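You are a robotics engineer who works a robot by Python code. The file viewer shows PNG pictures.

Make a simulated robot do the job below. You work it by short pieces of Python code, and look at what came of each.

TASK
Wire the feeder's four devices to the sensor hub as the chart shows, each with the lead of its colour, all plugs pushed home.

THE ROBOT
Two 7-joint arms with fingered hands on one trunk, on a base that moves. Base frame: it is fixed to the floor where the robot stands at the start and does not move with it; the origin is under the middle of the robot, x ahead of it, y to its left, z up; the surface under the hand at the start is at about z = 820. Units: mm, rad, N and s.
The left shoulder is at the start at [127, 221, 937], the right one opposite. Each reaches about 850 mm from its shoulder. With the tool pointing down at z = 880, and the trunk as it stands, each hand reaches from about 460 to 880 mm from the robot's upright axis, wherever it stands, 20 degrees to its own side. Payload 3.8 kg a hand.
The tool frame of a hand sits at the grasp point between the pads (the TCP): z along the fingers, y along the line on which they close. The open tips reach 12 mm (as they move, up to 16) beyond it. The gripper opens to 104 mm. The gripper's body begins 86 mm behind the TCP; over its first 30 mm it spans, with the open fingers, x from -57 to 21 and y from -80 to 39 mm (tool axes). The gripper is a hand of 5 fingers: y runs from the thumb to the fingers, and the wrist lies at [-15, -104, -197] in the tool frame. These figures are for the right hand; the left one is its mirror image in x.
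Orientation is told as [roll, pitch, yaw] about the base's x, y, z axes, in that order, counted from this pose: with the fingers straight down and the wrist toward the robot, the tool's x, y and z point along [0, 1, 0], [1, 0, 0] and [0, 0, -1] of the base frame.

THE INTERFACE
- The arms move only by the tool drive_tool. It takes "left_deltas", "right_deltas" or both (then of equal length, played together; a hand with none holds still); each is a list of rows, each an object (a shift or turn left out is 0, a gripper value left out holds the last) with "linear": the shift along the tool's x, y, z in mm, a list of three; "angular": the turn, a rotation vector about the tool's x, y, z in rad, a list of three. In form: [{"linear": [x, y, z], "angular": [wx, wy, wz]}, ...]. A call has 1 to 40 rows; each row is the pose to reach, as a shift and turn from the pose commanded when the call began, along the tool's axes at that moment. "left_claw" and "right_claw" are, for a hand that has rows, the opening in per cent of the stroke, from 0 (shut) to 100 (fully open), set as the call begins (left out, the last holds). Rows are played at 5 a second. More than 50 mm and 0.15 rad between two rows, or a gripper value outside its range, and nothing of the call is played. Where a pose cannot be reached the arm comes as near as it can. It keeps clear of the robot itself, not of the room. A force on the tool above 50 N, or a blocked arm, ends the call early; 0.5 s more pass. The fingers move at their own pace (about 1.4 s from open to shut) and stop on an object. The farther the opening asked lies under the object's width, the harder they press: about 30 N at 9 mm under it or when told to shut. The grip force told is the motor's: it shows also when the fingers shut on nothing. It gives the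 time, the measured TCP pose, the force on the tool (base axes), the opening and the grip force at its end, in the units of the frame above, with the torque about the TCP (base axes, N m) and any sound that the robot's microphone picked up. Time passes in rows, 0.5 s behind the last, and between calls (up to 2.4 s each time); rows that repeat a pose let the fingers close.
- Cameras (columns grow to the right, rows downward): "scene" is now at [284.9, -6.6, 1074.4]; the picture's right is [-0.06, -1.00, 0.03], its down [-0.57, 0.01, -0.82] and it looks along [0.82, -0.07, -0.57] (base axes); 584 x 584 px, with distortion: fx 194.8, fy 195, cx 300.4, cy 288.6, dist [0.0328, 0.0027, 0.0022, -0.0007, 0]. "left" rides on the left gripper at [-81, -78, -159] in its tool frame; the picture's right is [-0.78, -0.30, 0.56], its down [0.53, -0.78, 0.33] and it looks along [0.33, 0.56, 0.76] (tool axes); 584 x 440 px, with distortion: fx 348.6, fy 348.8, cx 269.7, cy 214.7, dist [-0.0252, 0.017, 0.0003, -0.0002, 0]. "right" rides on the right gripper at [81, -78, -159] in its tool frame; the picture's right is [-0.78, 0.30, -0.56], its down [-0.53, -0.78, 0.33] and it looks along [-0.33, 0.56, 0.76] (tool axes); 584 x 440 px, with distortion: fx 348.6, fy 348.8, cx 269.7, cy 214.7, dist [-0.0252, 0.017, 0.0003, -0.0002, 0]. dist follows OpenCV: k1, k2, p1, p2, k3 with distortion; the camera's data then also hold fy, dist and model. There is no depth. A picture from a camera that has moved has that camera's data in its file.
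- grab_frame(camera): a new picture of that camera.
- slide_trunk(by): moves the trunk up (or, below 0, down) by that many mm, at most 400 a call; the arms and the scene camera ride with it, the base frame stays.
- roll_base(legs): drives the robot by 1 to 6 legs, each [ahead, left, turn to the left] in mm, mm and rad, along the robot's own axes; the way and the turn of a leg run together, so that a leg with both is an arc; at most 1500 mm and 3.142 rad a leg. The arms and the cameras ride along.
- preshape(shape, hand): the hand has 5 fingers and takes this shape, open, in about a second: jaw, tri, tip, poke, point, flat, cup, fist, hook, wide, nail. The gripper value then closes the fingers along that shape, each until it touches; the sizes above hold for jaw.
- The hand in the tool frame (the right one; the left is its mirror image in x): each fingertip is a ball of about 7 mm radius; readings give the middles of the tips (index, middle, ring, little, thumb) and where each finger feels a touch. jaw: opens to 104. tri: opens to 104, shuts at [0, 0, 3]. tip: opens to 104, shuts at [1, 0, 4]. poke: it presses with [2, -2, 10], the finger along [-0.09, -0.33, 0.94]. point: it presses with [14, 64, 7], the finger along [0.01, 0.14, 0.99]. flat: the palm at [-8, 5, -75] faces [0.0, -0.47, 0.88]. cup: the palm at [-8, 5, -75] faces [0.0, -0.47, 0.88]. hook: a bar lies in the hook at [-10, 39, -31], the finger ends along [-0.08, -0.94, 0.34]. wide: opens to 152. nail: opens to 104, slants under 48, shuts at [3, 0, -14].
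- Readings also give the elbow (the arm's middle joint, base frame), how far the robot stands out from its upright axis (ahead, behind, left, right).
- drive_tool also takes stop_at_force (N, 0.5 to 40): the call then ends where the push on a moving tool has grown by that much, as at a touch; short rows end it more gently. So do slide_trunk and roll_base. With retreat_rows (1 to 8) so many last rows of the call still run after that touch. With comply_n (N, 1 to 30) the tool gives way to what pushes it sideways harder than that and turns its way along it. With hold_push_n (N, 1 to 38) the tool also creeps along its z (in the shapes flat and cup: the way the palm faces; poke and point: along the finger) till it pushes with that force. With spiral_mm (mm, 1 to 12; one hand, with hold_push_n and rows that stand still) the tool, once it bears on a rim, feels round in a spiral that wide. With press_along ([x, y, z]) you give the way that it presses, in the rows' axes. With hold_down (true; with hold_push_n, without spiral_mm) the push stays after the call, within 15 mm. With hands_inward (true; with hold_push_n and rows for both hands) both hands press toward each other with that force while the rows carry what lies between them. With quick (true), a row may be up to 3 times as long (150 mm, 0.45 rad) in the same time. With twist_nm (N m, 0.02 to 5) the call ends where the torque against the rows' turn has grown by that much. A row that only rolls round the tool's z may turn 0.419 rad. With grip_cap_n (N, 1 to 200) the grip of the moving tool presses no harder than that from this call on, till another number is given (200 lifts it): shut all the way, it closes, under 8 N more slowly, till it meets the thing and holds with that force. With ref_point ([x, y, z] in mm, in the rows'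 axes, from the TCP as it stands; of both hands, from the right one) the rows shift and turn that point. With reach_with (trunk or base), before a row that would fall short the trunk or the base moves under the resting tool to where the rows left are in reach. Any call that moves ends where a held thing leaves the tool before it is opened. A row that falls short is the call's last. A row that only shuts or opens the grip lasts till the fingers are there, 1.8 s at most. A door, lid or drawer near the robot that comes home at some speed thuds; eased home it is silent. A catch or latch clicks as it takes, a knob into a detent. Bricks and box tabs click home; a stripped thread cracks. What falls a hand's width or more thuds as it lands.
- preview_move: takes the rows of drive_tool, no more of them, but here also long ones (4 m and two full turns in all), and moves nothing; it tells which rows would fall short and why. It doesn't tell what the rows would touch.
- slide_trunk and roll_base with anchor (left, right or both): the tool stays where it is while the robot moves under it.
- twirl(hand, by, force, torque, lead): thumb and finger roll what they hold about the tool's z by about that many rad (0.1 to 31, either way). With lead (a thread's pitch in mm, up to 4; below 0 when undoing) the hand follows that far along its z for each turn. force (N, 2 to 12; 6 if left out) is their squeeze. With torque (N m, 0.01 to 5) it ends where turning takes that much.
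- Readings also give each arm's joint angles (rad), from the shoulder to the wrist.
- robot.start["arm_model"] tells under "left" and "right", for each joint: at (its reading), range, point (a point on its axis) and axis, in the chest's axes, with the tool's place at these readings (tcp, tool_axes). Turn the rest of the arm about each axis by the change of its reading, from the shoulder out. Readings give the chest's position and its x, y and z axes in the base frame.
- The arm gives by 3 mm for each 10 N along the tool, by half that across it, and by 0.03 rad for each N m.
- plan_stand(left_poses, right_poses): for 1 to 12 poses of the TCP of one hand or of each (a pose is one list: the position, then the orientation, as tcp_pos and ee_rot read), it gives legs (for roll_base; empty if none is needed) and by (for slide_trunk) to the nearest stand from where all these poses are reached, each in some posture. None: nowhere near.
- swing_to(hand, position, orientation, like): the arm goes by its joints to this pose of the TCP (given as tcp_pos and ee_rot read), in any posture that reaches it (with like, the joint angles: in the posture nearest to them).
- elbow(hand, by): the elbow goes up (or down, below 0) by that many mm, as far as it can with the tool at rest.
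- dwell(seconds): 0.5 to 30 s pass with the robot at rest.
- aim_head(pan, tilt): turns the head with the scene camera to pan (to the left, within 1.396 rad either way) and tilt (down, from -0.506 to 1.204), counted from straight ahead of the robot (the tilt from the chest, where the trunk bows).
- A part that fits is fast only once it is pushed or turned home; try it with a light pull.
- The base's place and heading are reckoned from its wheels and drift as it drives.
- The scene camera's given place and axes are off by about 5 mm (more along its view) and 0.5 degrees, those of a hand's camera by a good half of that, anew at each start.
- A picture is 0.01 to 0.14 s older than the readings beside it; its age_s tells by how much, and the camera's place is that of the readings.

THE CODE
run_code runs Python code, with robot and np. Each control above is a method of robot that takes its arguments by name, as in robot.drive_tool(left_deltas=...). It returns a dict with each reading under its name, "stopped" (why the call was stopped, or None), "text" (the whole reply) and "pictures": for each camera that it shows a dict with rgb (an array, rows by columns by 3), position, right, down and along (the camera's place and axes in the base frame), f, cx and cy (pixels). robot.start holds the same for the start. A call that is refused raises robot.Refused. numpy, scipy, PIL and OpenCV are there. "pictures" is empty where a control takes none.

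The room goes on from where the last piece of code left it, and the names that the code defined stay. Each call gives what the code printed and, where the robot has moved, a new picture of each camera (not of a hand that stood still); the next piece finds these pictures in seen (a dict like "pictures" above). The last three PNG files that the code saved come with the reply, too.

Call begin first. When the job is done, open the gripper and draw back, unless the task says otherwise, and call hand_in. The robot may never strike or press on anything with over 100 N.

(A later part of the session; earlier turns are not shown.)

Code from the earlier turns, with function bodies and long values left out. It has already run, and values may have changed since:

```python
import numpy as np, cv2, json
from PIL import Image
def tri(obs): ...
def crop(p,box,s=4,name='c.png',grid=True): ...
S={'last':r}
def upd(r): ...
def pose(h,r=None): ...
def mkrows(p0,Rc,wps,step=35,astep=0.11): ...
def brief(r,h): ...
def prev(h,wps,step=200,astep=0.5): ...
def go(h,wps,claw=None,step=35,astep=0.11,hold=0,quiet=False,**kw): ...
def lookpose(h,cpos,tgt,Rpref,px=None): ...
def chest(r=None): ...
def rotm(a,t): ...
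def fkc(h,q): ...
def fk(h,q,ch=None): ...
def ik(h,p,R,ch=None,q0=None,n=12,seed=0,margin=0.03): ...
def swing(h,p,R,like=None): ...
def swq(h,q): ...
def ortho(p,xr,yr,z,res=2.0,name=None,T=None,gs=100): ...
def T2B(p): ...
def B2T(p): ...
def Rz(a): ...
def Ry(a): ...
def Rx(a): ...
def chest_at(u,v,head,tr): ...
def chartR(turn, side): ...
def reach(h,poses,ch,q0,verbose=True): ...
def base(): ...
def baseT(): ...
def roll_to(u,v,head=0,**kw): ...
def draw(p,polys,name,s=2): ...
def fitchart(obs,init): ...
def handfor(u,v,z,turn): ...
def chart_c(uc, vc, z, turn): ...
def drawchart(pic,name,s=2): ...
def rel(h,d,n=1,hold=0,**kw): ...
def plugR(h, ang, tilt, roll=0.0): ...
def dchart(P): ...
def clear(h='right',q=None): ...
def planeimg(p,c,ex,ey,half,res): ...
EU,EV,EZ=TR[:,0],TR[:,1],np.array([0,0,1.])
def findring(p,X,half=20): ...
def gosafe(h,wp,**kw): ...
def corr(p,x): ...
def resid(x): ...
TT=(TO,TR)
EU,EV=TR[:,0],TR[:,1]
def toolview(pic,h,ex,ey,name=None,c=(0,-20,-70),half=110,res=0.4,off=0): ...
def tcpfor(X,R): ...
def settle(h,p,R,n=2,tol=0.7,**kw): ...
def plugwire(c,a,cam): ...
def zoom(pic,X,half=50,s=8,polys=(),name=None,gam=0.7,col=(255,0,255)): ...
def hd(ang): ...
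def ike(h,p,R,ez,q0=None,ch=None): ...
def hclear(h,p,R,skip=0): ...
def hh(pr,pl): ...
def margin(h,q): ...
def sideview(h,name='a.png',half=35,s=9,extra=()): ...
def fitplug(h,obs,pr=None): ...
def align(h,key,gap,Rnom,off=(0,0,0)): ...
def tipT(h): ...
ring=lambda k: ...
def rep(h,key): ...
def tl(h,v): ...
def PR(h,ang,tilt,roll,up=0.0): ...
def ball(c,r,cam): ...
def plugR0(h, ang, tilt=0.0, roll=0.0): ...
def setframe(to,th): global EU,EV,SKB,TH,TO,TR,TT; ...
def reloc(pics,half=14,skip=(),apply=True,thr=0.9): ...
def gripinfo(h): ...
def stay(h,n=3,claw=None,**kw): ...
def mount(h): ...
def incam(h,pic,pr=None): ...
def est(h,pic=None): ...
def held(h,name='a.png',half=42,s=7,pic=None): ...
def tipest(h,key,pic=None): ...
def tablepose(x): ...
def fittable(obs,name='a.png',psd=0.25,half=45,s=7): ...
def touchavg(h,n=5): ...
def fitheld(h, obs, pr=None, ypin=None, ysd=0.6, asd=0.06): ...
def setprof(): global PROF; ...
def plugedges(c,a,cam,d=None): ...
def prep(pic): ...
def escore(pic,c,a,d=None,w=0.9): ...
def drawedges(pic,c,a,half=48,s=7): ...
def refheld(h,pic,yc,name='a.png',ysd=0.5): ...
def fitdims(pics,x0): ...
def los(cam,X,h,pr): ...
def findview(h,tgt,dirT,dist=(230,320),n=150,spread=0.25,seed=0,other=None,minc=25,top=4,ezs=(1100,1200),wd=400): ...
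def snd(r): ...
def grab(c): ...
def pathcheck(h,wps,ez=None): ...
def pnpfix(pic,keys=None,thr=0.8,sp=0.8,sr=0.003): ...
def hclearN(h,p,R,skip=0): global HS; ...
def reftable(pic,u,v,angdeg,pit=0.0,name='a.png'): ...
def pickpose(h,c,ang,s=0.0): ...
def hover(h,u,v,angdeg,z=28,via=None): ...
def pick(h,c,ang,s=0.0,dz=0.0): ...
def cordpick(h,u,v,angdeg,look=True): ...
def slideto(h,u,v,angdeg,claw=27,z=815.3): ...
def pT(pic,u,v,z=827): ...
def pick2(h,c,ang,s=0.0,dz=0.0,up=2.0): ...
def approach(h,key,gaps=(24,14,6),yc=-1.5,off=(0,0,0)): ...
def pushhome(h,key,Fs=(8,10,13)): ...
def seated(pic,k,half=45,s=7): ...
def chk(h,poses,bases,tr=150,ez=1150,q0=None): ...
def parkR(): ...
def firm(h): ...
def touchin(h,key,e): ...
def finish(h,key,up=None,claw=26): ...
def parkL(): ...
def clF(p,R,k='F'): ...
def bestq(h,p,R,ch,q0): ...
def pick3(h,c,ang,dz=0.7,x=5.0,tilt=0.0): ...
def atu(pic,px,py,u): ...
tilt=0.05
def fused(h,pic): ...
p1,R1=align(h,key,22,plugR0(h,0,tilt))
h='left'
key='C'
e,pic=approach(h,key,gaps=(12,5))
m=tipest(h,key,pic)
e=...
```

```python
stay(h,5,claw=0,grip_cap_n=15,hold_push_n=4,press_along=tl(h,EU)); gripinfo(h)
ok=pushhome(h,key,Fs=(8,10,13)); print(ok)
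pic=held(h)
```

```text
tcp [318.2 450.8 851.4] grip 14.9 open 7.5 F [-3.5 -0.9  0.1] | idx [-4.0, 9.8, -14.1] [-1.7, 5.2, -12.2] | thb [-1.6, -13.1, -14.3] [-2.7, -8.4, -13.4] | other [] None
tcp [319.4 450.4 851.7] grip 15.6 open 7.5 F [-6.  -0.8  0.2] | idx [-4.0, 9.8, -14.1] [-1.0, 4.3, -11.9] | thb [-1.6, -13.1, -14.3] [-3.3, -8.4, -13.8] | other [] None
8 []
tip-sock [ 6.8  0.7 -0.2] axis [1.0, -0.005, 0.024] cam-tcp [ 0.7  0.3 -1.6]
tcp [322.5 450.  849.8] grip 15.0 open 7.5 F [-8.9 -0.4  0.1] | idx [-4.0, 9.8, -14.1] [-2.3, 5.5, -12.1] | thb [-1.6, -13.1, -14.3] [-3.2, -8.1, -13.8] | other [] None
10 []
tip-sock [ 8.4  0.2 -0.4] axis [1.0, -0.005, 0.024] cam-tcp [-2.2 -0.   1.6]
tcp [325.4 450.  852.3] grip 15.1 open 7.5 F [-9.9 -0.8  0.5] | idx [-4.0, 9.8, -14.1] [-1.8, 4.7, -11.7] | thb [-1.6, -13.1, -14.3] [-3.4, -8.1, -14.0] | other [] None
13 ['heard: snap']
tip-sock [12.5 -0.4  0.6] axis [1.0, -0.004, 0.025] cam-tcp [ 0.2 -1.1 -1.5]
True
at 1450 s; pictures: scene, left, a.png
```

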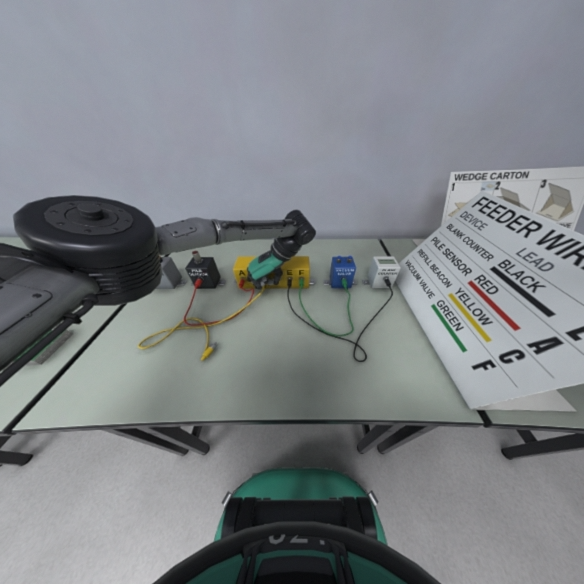

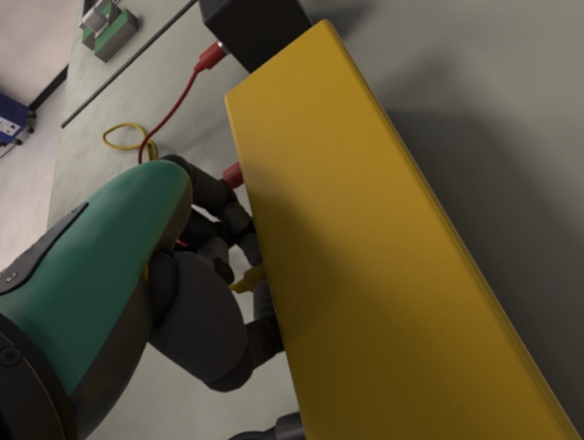

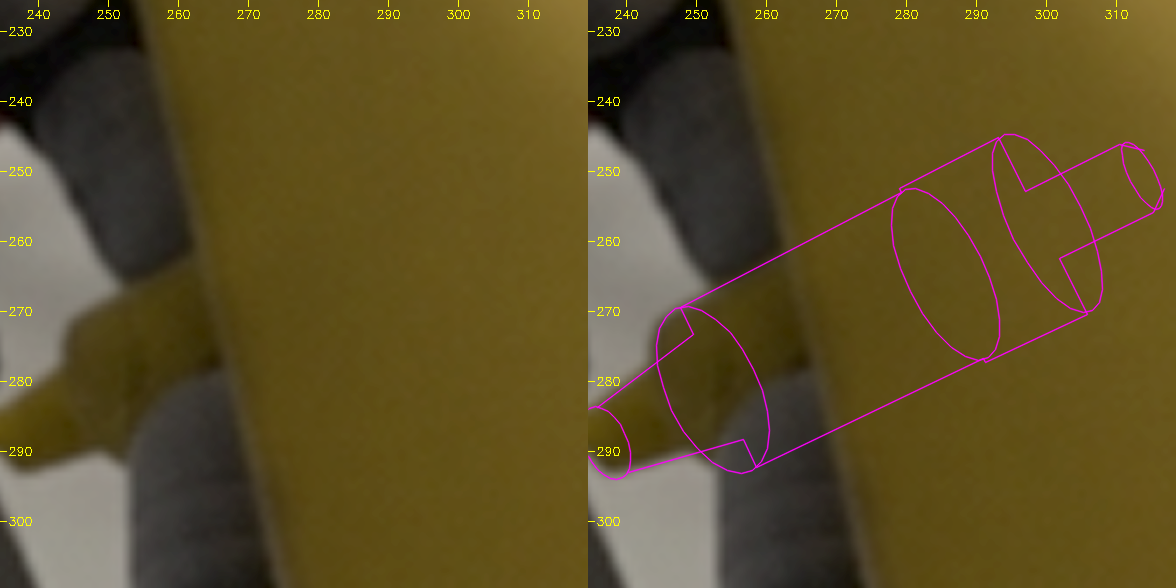

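```python
finish(h,key,claw=24)
p,R=pose(h)
R2=plugR0(h,-0.5,0.05)
r=gosafe(h,[(p+EZ*25-EU*45,R),(p+EZ*35-EU*95,R2)],step=15,astep=0.08,stop_at_force=4)
pic=grab(h); Image.fromarray(seated(pic,'C')).save('a.png')
```

```text
tcp [325.7 449.9 852.3] grip 15.2 open 7.5 F [-11.   -1.4   1.2] | idx [-4.0, 9.8, -14.1] [-3.1, 5.4, -13.1] | thb [-1.6, -13.1, -14.3] [-2.9, -7.7, -14.2] | other [] None
[]
tip-sock [12.8 -0.5  0.6] axis [1.0, -0.004, 0.025] cam-tcp [ 0.3 -1.  -1.5]
tcp [325.3 450.1 851.3] grip 15.2 open 7.6 F [-4.3 -1.7  1.4] | idx [-4.2, 10.4, -14.1] [-2.0, 5.7, -12.6] | thb [-2.7, -13.7, -15.6] [-4.1, -7.4, -14.1] | other [] None
tcp [325.4 450.1 850.9] grip 0.0 open 25.0 F [-0.6 -0.2  0.6] | idx [-2.9, 19.8, -14.6] None | thb [-3.5, -19.5, -15.5] None | other [] None
tcp [322.1 451.  889.2] grip 0.0 open 25.0 F [ 0.6 -0.9  0.2] | idx [-2.9, 19.8, -14.6] None | thb [-3.5, -19.5, -15.5] None | other [] None
[]
left [227.8 450.9 923.6] F [0.3, 0.7, -0.3] open 25.0 None [2.124, 0.44, -2.002, 1.899, 1.388, -1.693, 2.471] [  56.3  668.2 1224.6]
at 1464 s; pictures: scene, left, a.png
```

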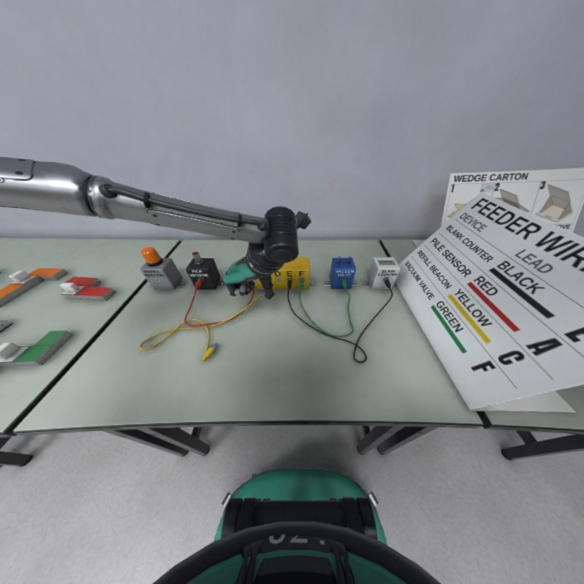

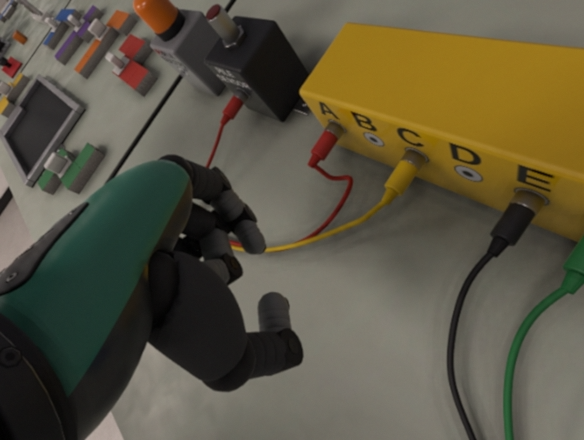

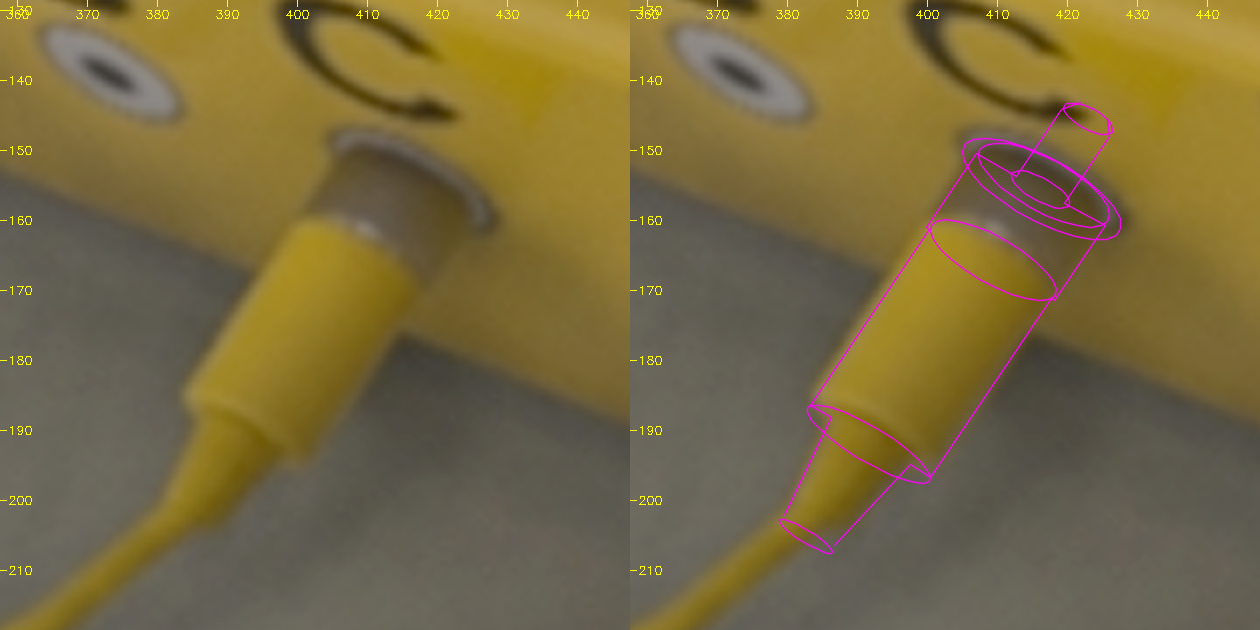

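```python
sc=grab('scene')
ortho(sc,(-20,420),(380,900),824,0.5,'a.png')
```

```text
at 1464 s; pictures: a.png
```

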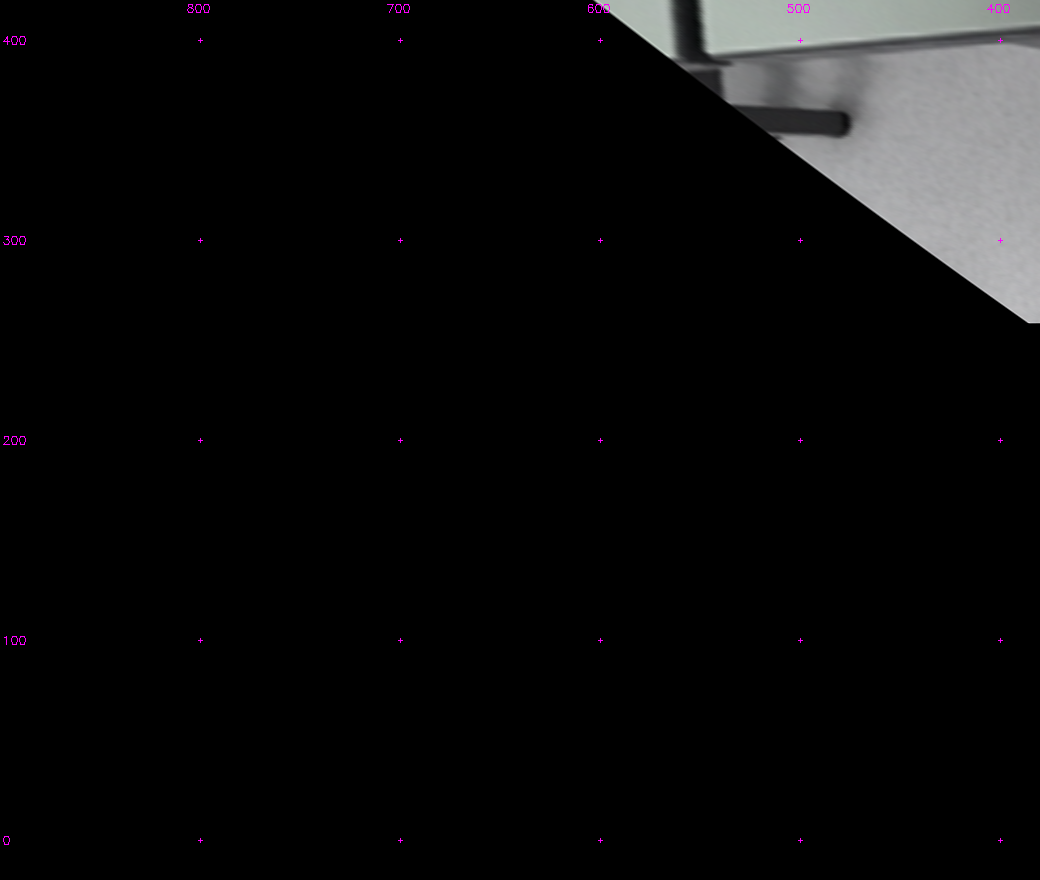

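```python
print(TT[0] if isinstance(TT,(tuple,list)) else TT)
R2=plugR0(h,-0.9,0.05)
r=gosafe(h,[(T2B([150,540,915]),R2),(T2B([110,570,890]),R2)],step=25,astep=0.08)
pic=fused(h,grab(h)); sc=grab('scene')
ortho(sc,(-20,420),(380,900),824,0.5,'a.png',T=TT,gs=50)
ortho(pic,(20,260),(480,800),824,0.3,'b.png',T=TT,gs=50)
```

```text
[ 464.2 -305.1    0. ]
NOT MOVED left hand would fall short: row 2 (row 2: joint 4 at its end (1 is at the shoulder); short by 34.0 mm and 0.0 rad; the last pose is in reach with the trunk moved by 50.0 mm; with reach_with the robot looks for a place from which the rows are in reach)
at 1464 s; pictures: scene, a.png, b.png
```

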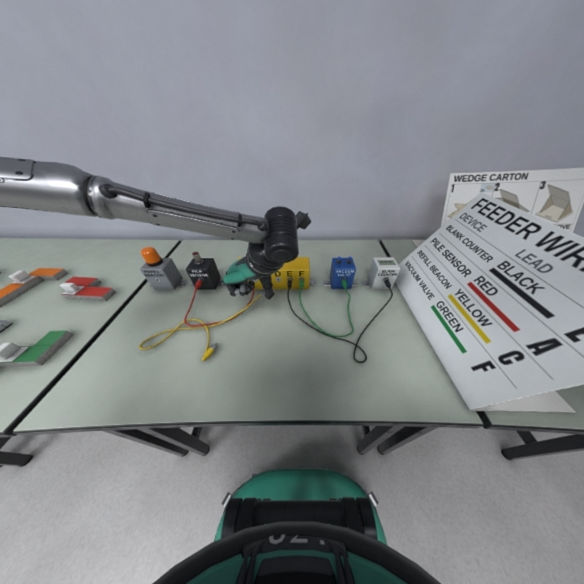

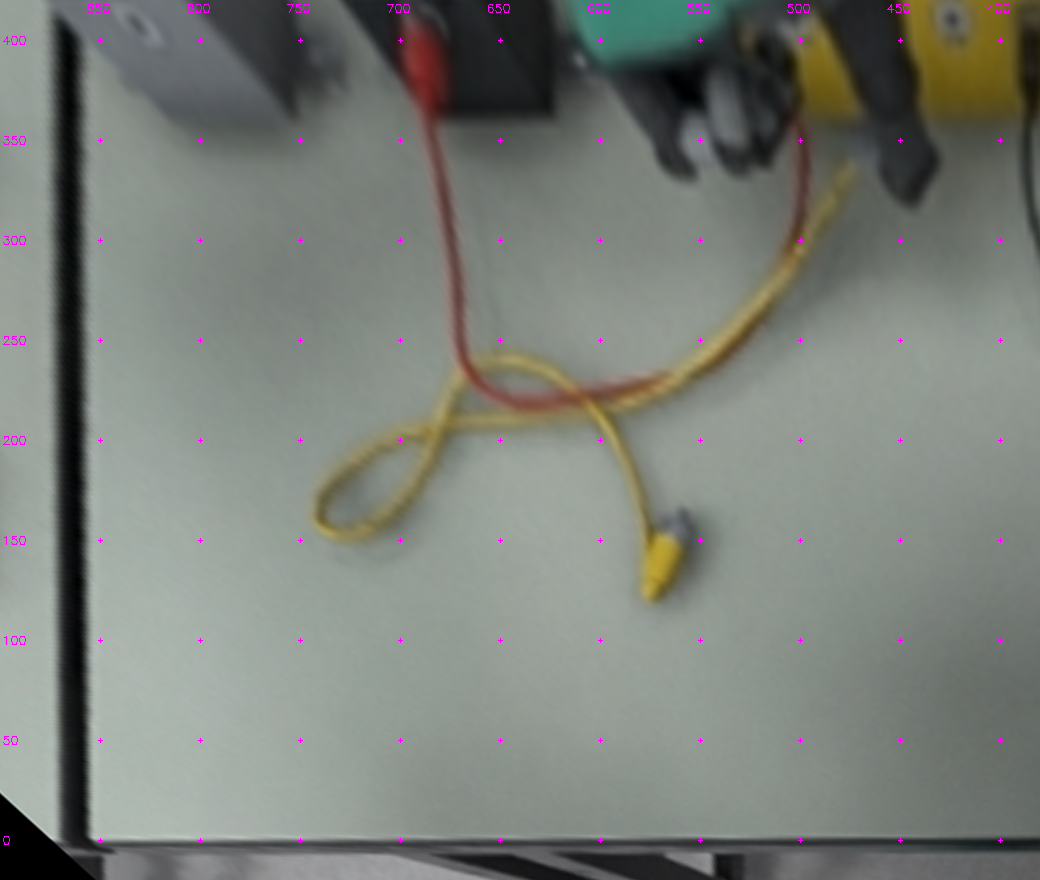

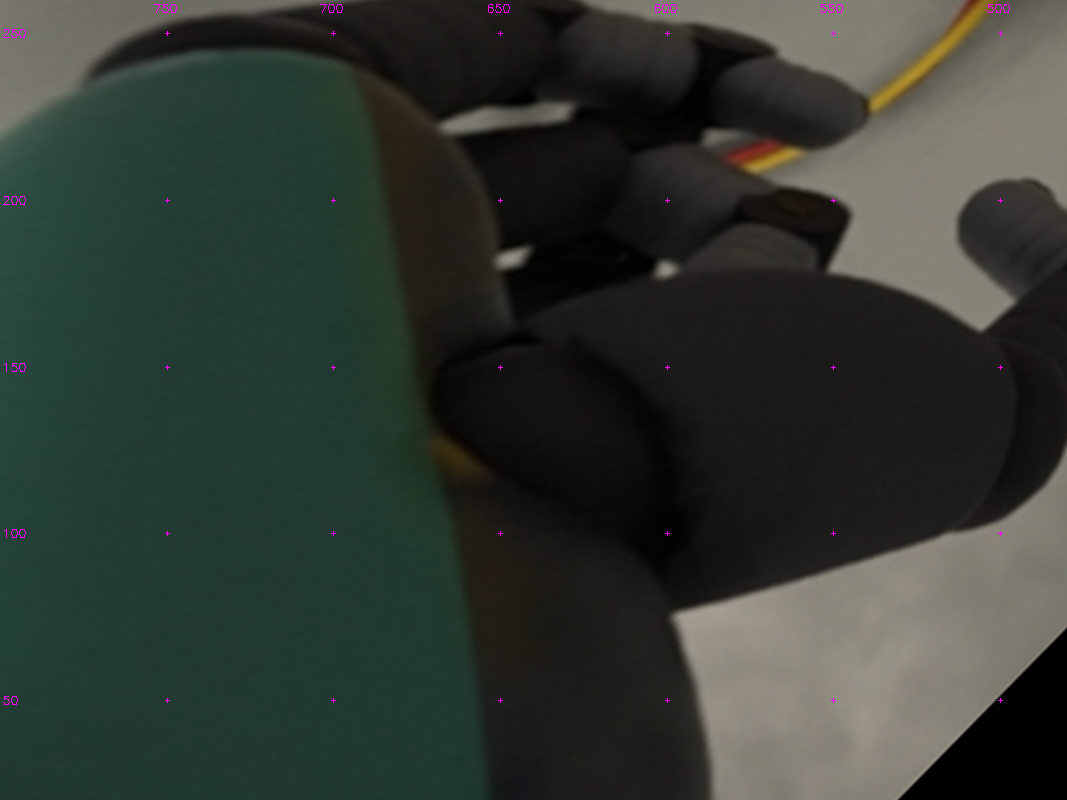

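```python
print(S['last']['chest'] if 'chest' in S['last'] else [k for k in S['last'] if 'chest' in k])
ps=[(T2B([150,560,900]),plugR0(h,-0.6,0.05)),(T2B([120,570,815]),plugR0(h,-0.35,0.05)),(T2B([170,590,815]),plugR0(h,-2.9,0.0)),(T2B([60,620,830]),plugR0(h,-0.35,0.05)),(T2B([240,780,880]),plugR0(h,-0.6,0.05)),(T2B([290,780,851]),plugR0(h,0,0.05)),(T2B([326,780,851]),plugR0(h,0,0.05))]
chk(h,ps,[(-370,420),(-330,420),(-330,480),(-300,380)])
```

```text
['chest position', 'chest axes']
left base -370 420
    [150. 560. 900.] 0.0 [1.9, 0.62, -1.8, 1.9, 1.1, -1.77, 2.24] 0.24 [ -56.8  786.8 1150. ] ce 773
    [120. 570. 815.] 0.0 [1.92, 0.51, -2.07, 1.86, 1.21, -1.66, 2.62] 0.35 [ -43.3  760.4 1150. ] ce 748
    [170. 590. 815.] 0.0 [1.98, 0.85, -2.2, 1.55, 2.39, -0.71, -1.12] 0.37 [ -99.9  844.  1150. ] ce 830
    [ 60. 620. 830.] 0.0 [1.94, 0.76, -2.07, 2.17, 1.13, -1.74, 2.67] 0.27 [ -82.3  824.1 1150. ] ce 810
    [240. 780. 880.] 0.0 [1.97, 0.95, -1.99, 1.59, 1.03, -1.34, 1.74] 0.58 [-120.4  863.2 1150. ] ce 851
    [290. 780. 851.] 0.0 [1.93, 0.46, -2.25, 0.93, 1.46, -1.43, 2.07] 0.31 [ -38.8  749.8 1150. ] ce 738
    [326. 780. 851.] 0.002 [1.85, 0.2, -2.56, 0.49, 1.84, -1.33, 1.86] 0.01 [ -19.5  684.3 1123.8] ce 666
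left base -330 420
    [150. 560. 900.] 0.0 [1.9, 0.67, -1.79, 2.05, 1.12, -1.82, 2.33] 0.18 [ -24.1  798.7 1150. ] ce 782
    [120. 570. 815.] 0.0 [1.92, 0.55, -2.07, 2.01, 1.2, -1.7, 2.72] 0.28 [  -8.3  771.  1150. ] ce 756
    [170. 590. 815.] 0.0 [2.01, 0.96, -2.21, 1.74, 2.25, -0.67, -1.01] 0.36 [ -85.1  867.2 1150. ] ce 850
    [ 60. 620. 830.] 0.0 [1.95, 0.79, -2.09, 2.31, 1.13, -1.78, 2.77] 0.21 [ -48.6  831.6 1150. ] ce 814
    [240. 780. 880.] 0.0 [2.01, 1.07, -2.02, 1.78, 0.99, -1.39, 1.8] 0.55 [-107.8  884.  1150. ] ce 868
    [290. 780. 851.] 0.0 [1.93, 0.65, -2.11, 1.23, 1.28, -1.53, 2.19] 0.46 [ -23.1  797.2 1150. ] ce 781
    [326. 780. 851.] 0.0 [1.93, 0.48, -2.23, 0.97, 1.43, -1.44, 2.09] 0.34 [  -1.3  755.7 1150. ] ce 742
left base -330 480
    [150. 560. 900.] 0.0 [1.88, 0.46, -1.77, 1.93, 1.17, -1.86, 2.41] 0.15 [   2.8  805.6 1150. ] ce 788
    [120. 570. 815.] 0.0 [1.9, 0.35, -2.04, 1.89, 1.3, -1.72, 2.79] 0.21 [  12.6  775.2 1150. ] ce 759
    [170. 590. 815.] 0.0 [1.97, 0.84, -2.16, 1.75, 2.15, -0.6, -0.81] 0.41 [ -57.2  901.2 1150. ] ce 879
    [ 60. 620. 830.] 0.0 [1.92, 0.57, -2.03, 2.21, 1.25, -1.8, 2.88] 0.12 [ -10.6  835.4 1150. ] ce 815
    [240. 780. 880.] 0.0 [1.96, 0.95, -1.96, 1.8, 1.01, -1.48, 1.92] 0.53 [ -78.7  921.8 1150. ] ce 900
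    [290. 780. 851.] 0.0 [1.92, 0.54, -2.08, 1.23, 1.32, -1.59, 2.28] 0.42 [  -7.5  829.2 1150. ] ce 810
    [326. 780. 851.] 0.0 [1.92, 0.38, -2.21, 0.97, 1.45, -1.5, 2.17] 0.36 [   9.   787.7 1150. ] ce 771
left base -300 380
    [150. 560. 900.] 0.0 [1.92, 0.84, -1.82, 2.22, 1.09, -1.82, 2.33] 0.18 [ -24.7  798.5 1150. ] ce 782
    [120. 570. 815.] 0.0 [1.94, 0.71, -2.12, 2.18, 1.13, -1.71, 2.74] 0.26 [  -3.2  772.2 1150. ] ce 757
    [170. 590. 815.] 0.0 [2.09, 1.12, -2.29, 1.84, 2.23, -0.7, -1.06] 0.28 [ -93.9  853.9 1150. ] ce 839
    [ 60. 620. 830.] 0.0 [2.01, 0.98, -2.19, 2.45, 1.04, -1.78, 2.73] 0.06 [ -58.4  829.8 1150. ] ce 813
    [240. 780. 880.] 0.0 [2.12, 1.22, -2.13, 1.87, 0.97, -1.35, 1.75] 0.44 [-118.4  866.6 1150. ] ce 854
    [290. 780. 851.] 0.0 [1.96, 0.82, -2.1, 1.38, 1.21, -1.54, 2.19] 0.47 [ -23.3  796.9 1150. ] ce 780
    [326. 780. 851.] 0.0 [1.94, 0.68, -2.15, 1.16, 1.29, -1.47, 2.11] 0.42 [   1.4  765.5 1150. ] ce 751
at 1464 s; pictures: none, as the robot has not moved
```

```python
roll_to(-330,400)
print(clear('right'))
R2=plugR0(h,-0.7,0.05)
r=gosafe(h,[(T2B([120,520,905]),R2)],step=20,astep=0.08)
pic=fused(h,grab(h))
ortho(pic,(60,300),(480,780),824,0.3,'b.png',T=TT,gs=50)
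```

```text
base [-327.3  400.9    0. ] 0.003 None [546.0, 383.0, 387.0, 539.0]
{'elbow': [-181.0, -72.0, 1250.0], 'ce': 191, 'cf': 224, 'cw': 397}
left [120.9 521.8 905.1] F [-0.6, 0.5, -0.1] open 25.0 None [2.145, 0.578, -2.049, 2.149, 1.255, -1.625, 2.426] [ -30.8  761.1 1221.3]
at 1466 s; pictures: scene, right, left, b.png
```

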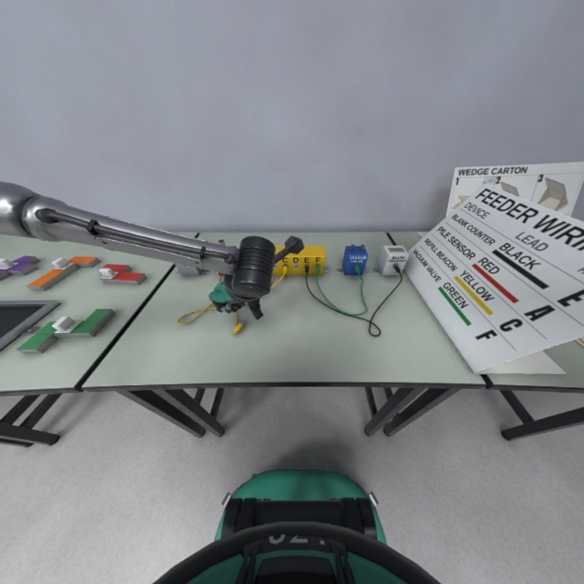

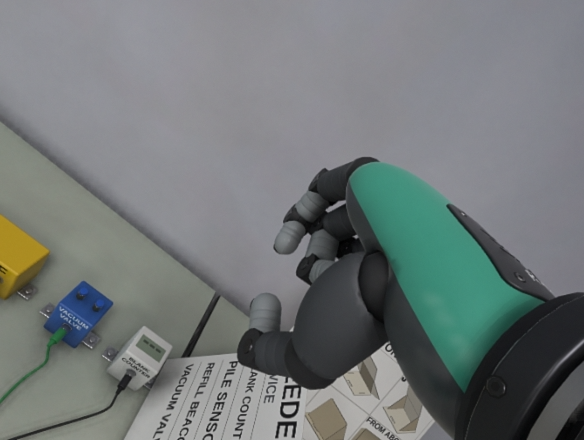

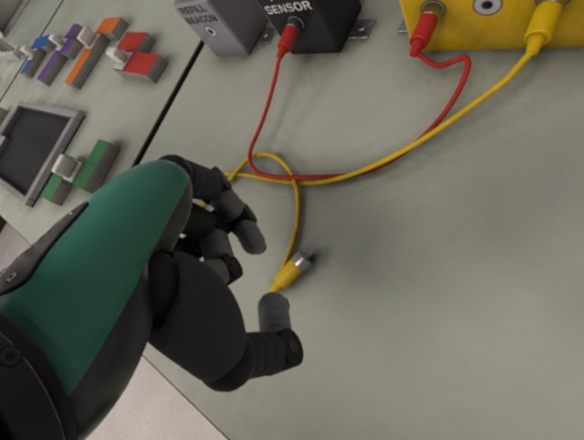

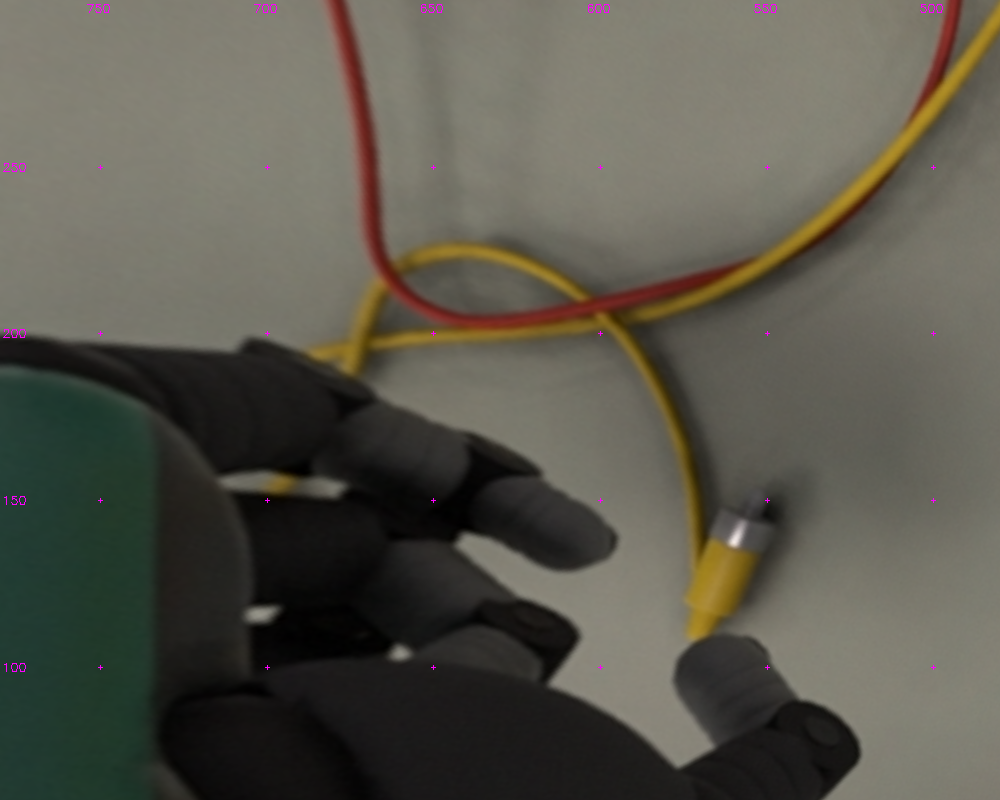

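```python
print(hclearN(h,*pickpose(h,T2B([168,576,827]),np.radians(-165)),2))
p,R=pickpose(h,T2B([166,576,827]),np.radians(-165))
r=gosafe(h,[(T2B([150,560,900]),plugR0(h,-1.8)),(p+[0,0,60],R)],claw=22,step=20,astep=0.1)
r=gosafe(h,[(p+[0,0,28],R)],step=10)
pic=fused(h,grab(h))
ortho(pic,(60,260),(480,720),822.5,0.25,'b.png',T=TT,gs=20)
```

```text
{'table': (0, 2), 'hub': (114, 14), 'pile': (121, 16)}
left [168.6 575.3 873.8] F [-0.9, 0.3, -0.4] open 22.6 None [1.915, 1.061, -1.967, 1.784, 2.089, -0.829, -0.843] [-106.5  864.3 1149.9]
left [166.7 576.2 842.6] F [-0.5, 0.5, 0.3] open 22.6 None [1.894, 1.042, -2.019, 1.761, 2.112, -0.771, -0.906] [-104.7  860.9 1144. ]
at 1473 s; pictures: scene, left, b.png
```

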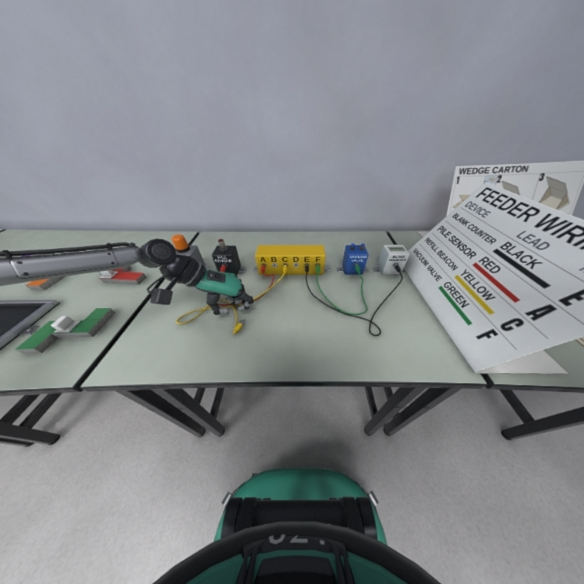

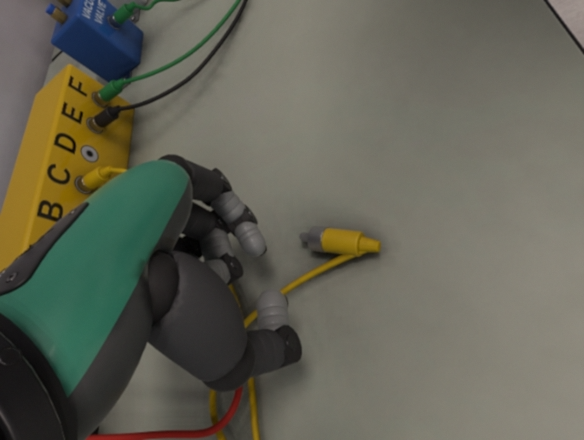

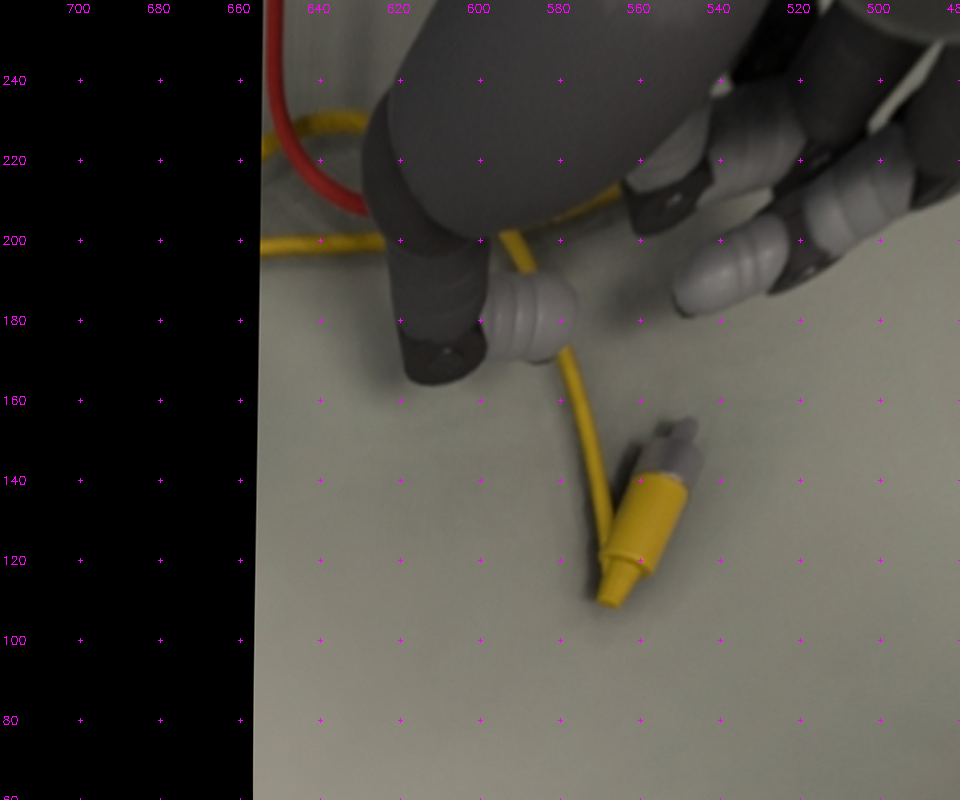

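```python
cordpick(h,171,578.5,-161)
tail=np.array([108,569.])
def arcp(al,r,z,lag=10):
    a=np.radians(al); p,R=pickpose(h,T2B([tail[0]+r*np.cos(a),tail[1]+r*np.sin(a),827]),np.radians(al-180+lag)); p[2]=z; return p,R
r=gosafe(h,[arcp(30,62,824),arcp(50,61,823),arcp(70,61,823)],step=8,astep=0.08,stop_at_force=3)
pic=fused(h,grab(h))
ortho(pic,(20,260),(480,740),823,0.25,'b.png',T=TT,gs=20)
```

```text
tcp [173.6 579.5 813.2] grip 0.0 open 23.4 F [ 0.   0.  -0.4] | idx [-2.8, 19.4, -13.6] [-6.6, 14.2, -7.0] | thb [-3.2, -18.9, -15.0] None | other [] stopped in row 7 (left hand): the force on the tool changed by as much
tcp [173.9 578.7 812.7] grip 5.4 open 0.1 F [-0.2 -0.2  2.9] | idx [-4.0, 4.5, -12.9] [-6.6, 7.3, -6.2] | thb [-1.7, -8.7, -13.5] [0.6, -4.6, -6.0] | other [] None
tcp [174.4 578.  825. ] grip 4.9 open 0.1 F [-0.5  0.  -0.3] | idx [-4.0, 4.5, -12.9] None | thb [-1.7, -8.7, -13.5] None | other [] None
left [128.9 630.9 824. ] F [-0.9, -0.5, -0.6] open 0.1 None [1.862, 1.33, -2.068, 2.25, 0.768, -0.86, 1.07] [-177.6  895.5 1127. ]
at 1484 s; pictures: scene, left, b.png
```

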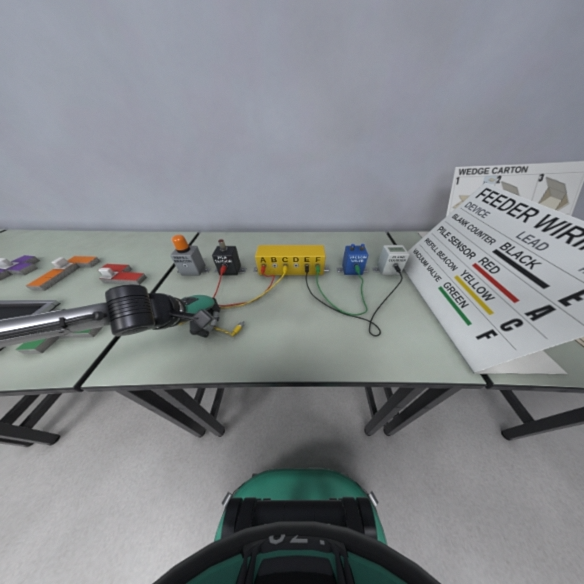

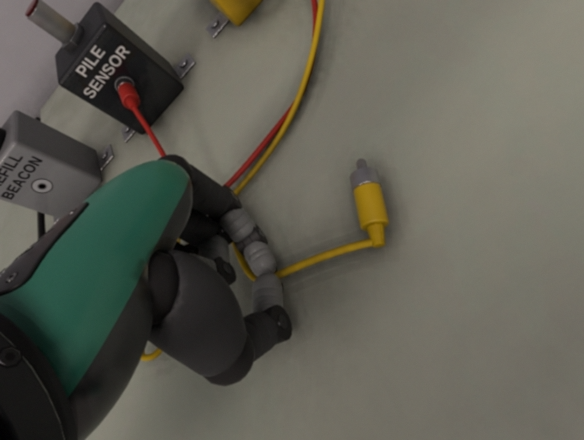

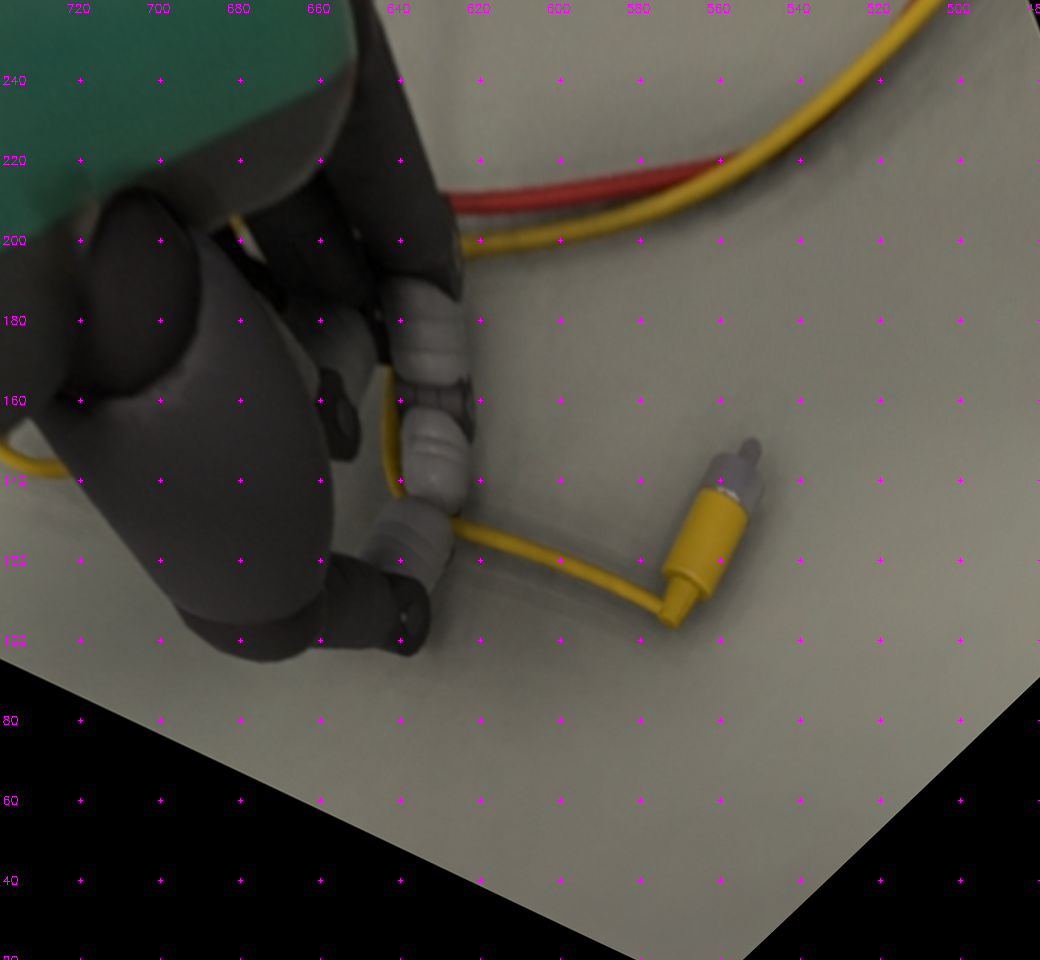

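```python
tail=np.array([106,571.])
r=gosafe(h,[arcp(90,61,823,10),arcp(112,62,821,5),arcp(112,63,816,5)],step=7,astep=0.08,stop_at_force=3)
stay(h,8,claw=24); gripinfo(h)
rel(h,[0,0,35],5,1)
pic=fused(h,grab(h))
ortho(pic,(20,260),(480,740),825,0.25,'b.png',T=TT,gs=20)
```

```text
left [ 80.4 632.7 816.1] F [-0.2, 0.1, 0.7] open 0.1 None [1.785, 1.203, -2.056, 2.416, 0.597, -1.428, 1.873] [-141.3  882.3 1117.9]
tcp [ 80.7 632.6 816.3] grip 0.2 open 24.7 F [-0.1 -0.1  0.1] | idx [-2.2, 19.9, -14.0] None | thb [-2.6, -19.6, -15.0] None | other [] None
at 1490 s; pictures: scene, left, b.png
```

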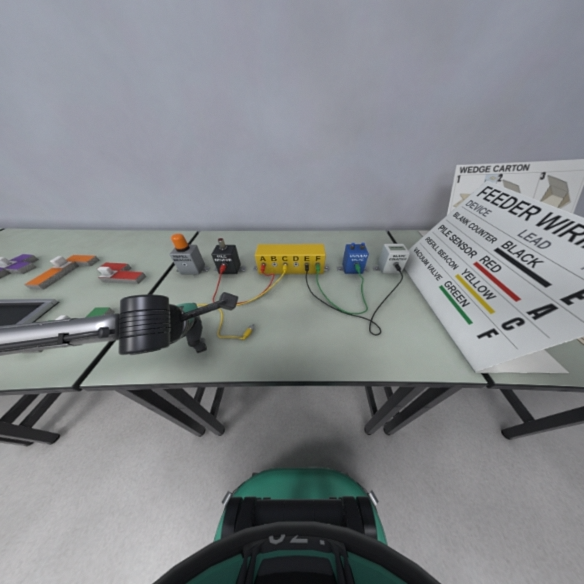

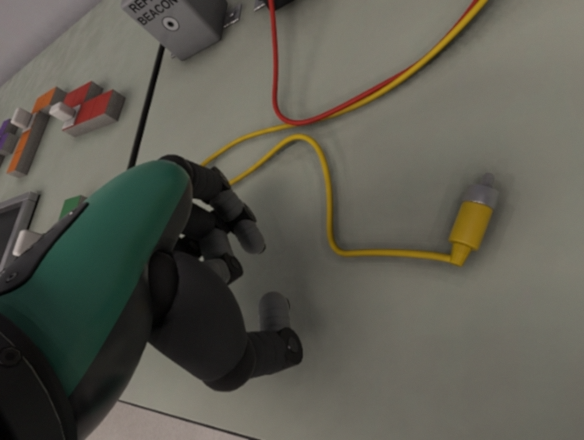

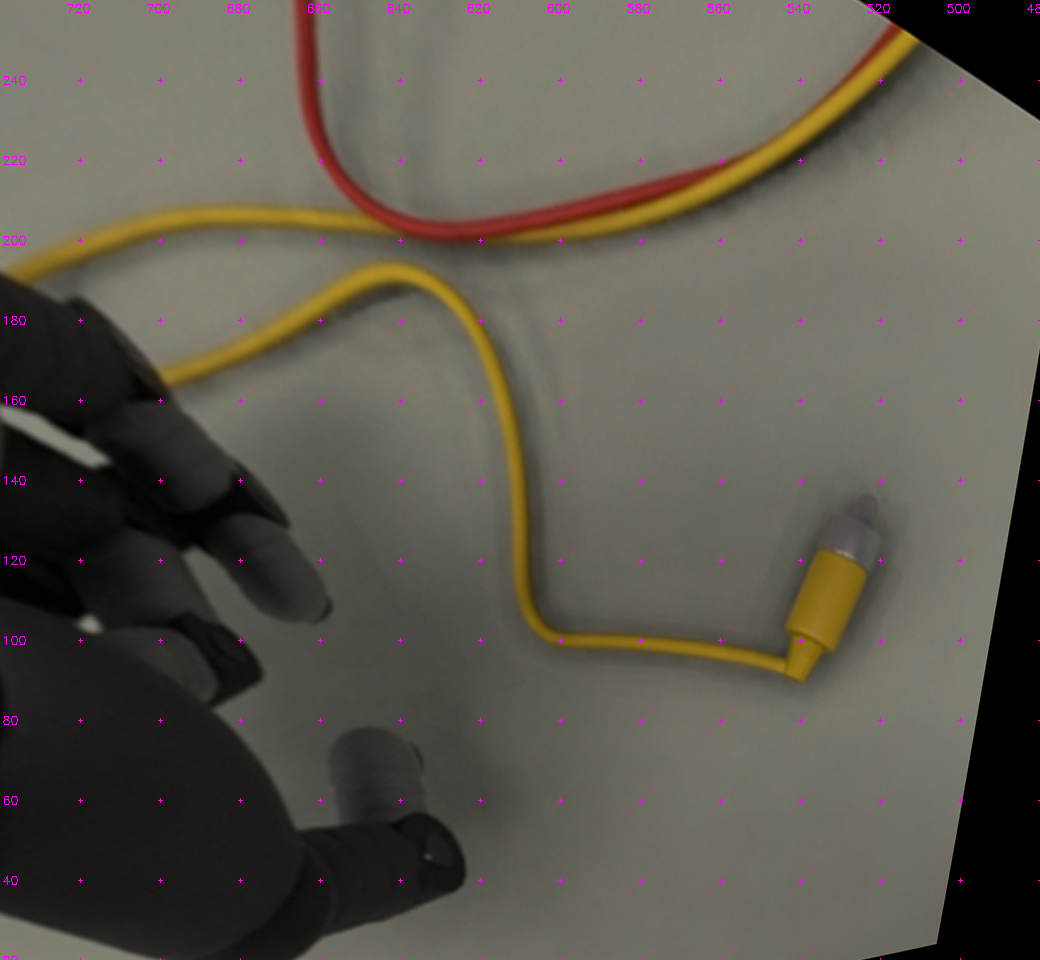

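```python
c,an=reftable(pic,113,533,-21,name='c.png')
Rp=plugR0(h,an,0.05); pp=c-Rp@np.array([-5.5,-1.2,-13]); pp[2]=813.2
r=gosafe(h,[(pp+[0,0,42],Rp),(pp+[0,0,26],Rp)],claw=24,step=15,astep=0.08)
pic=fused(h,grab(h)); cT=B2T(c); c,an=reftable(pic,cT[0],cT[1],np.degrees(an))
```

```text
plug [108.4 533.7 827. ] heading -23.2 score 422
left [104.2 535.3 839.2] F [0.1, 0.0, -0.1] open 24.7 None [1.731, 0.611, -1.845, 2.075, 1.093, -1.876, 2.649] [ -15.5  761.5 1118.2]
plug [108.6 531.9 827. ] heading -22.9 score 529
at 1493 s; pictures: scene, left, c.png, a.png
```

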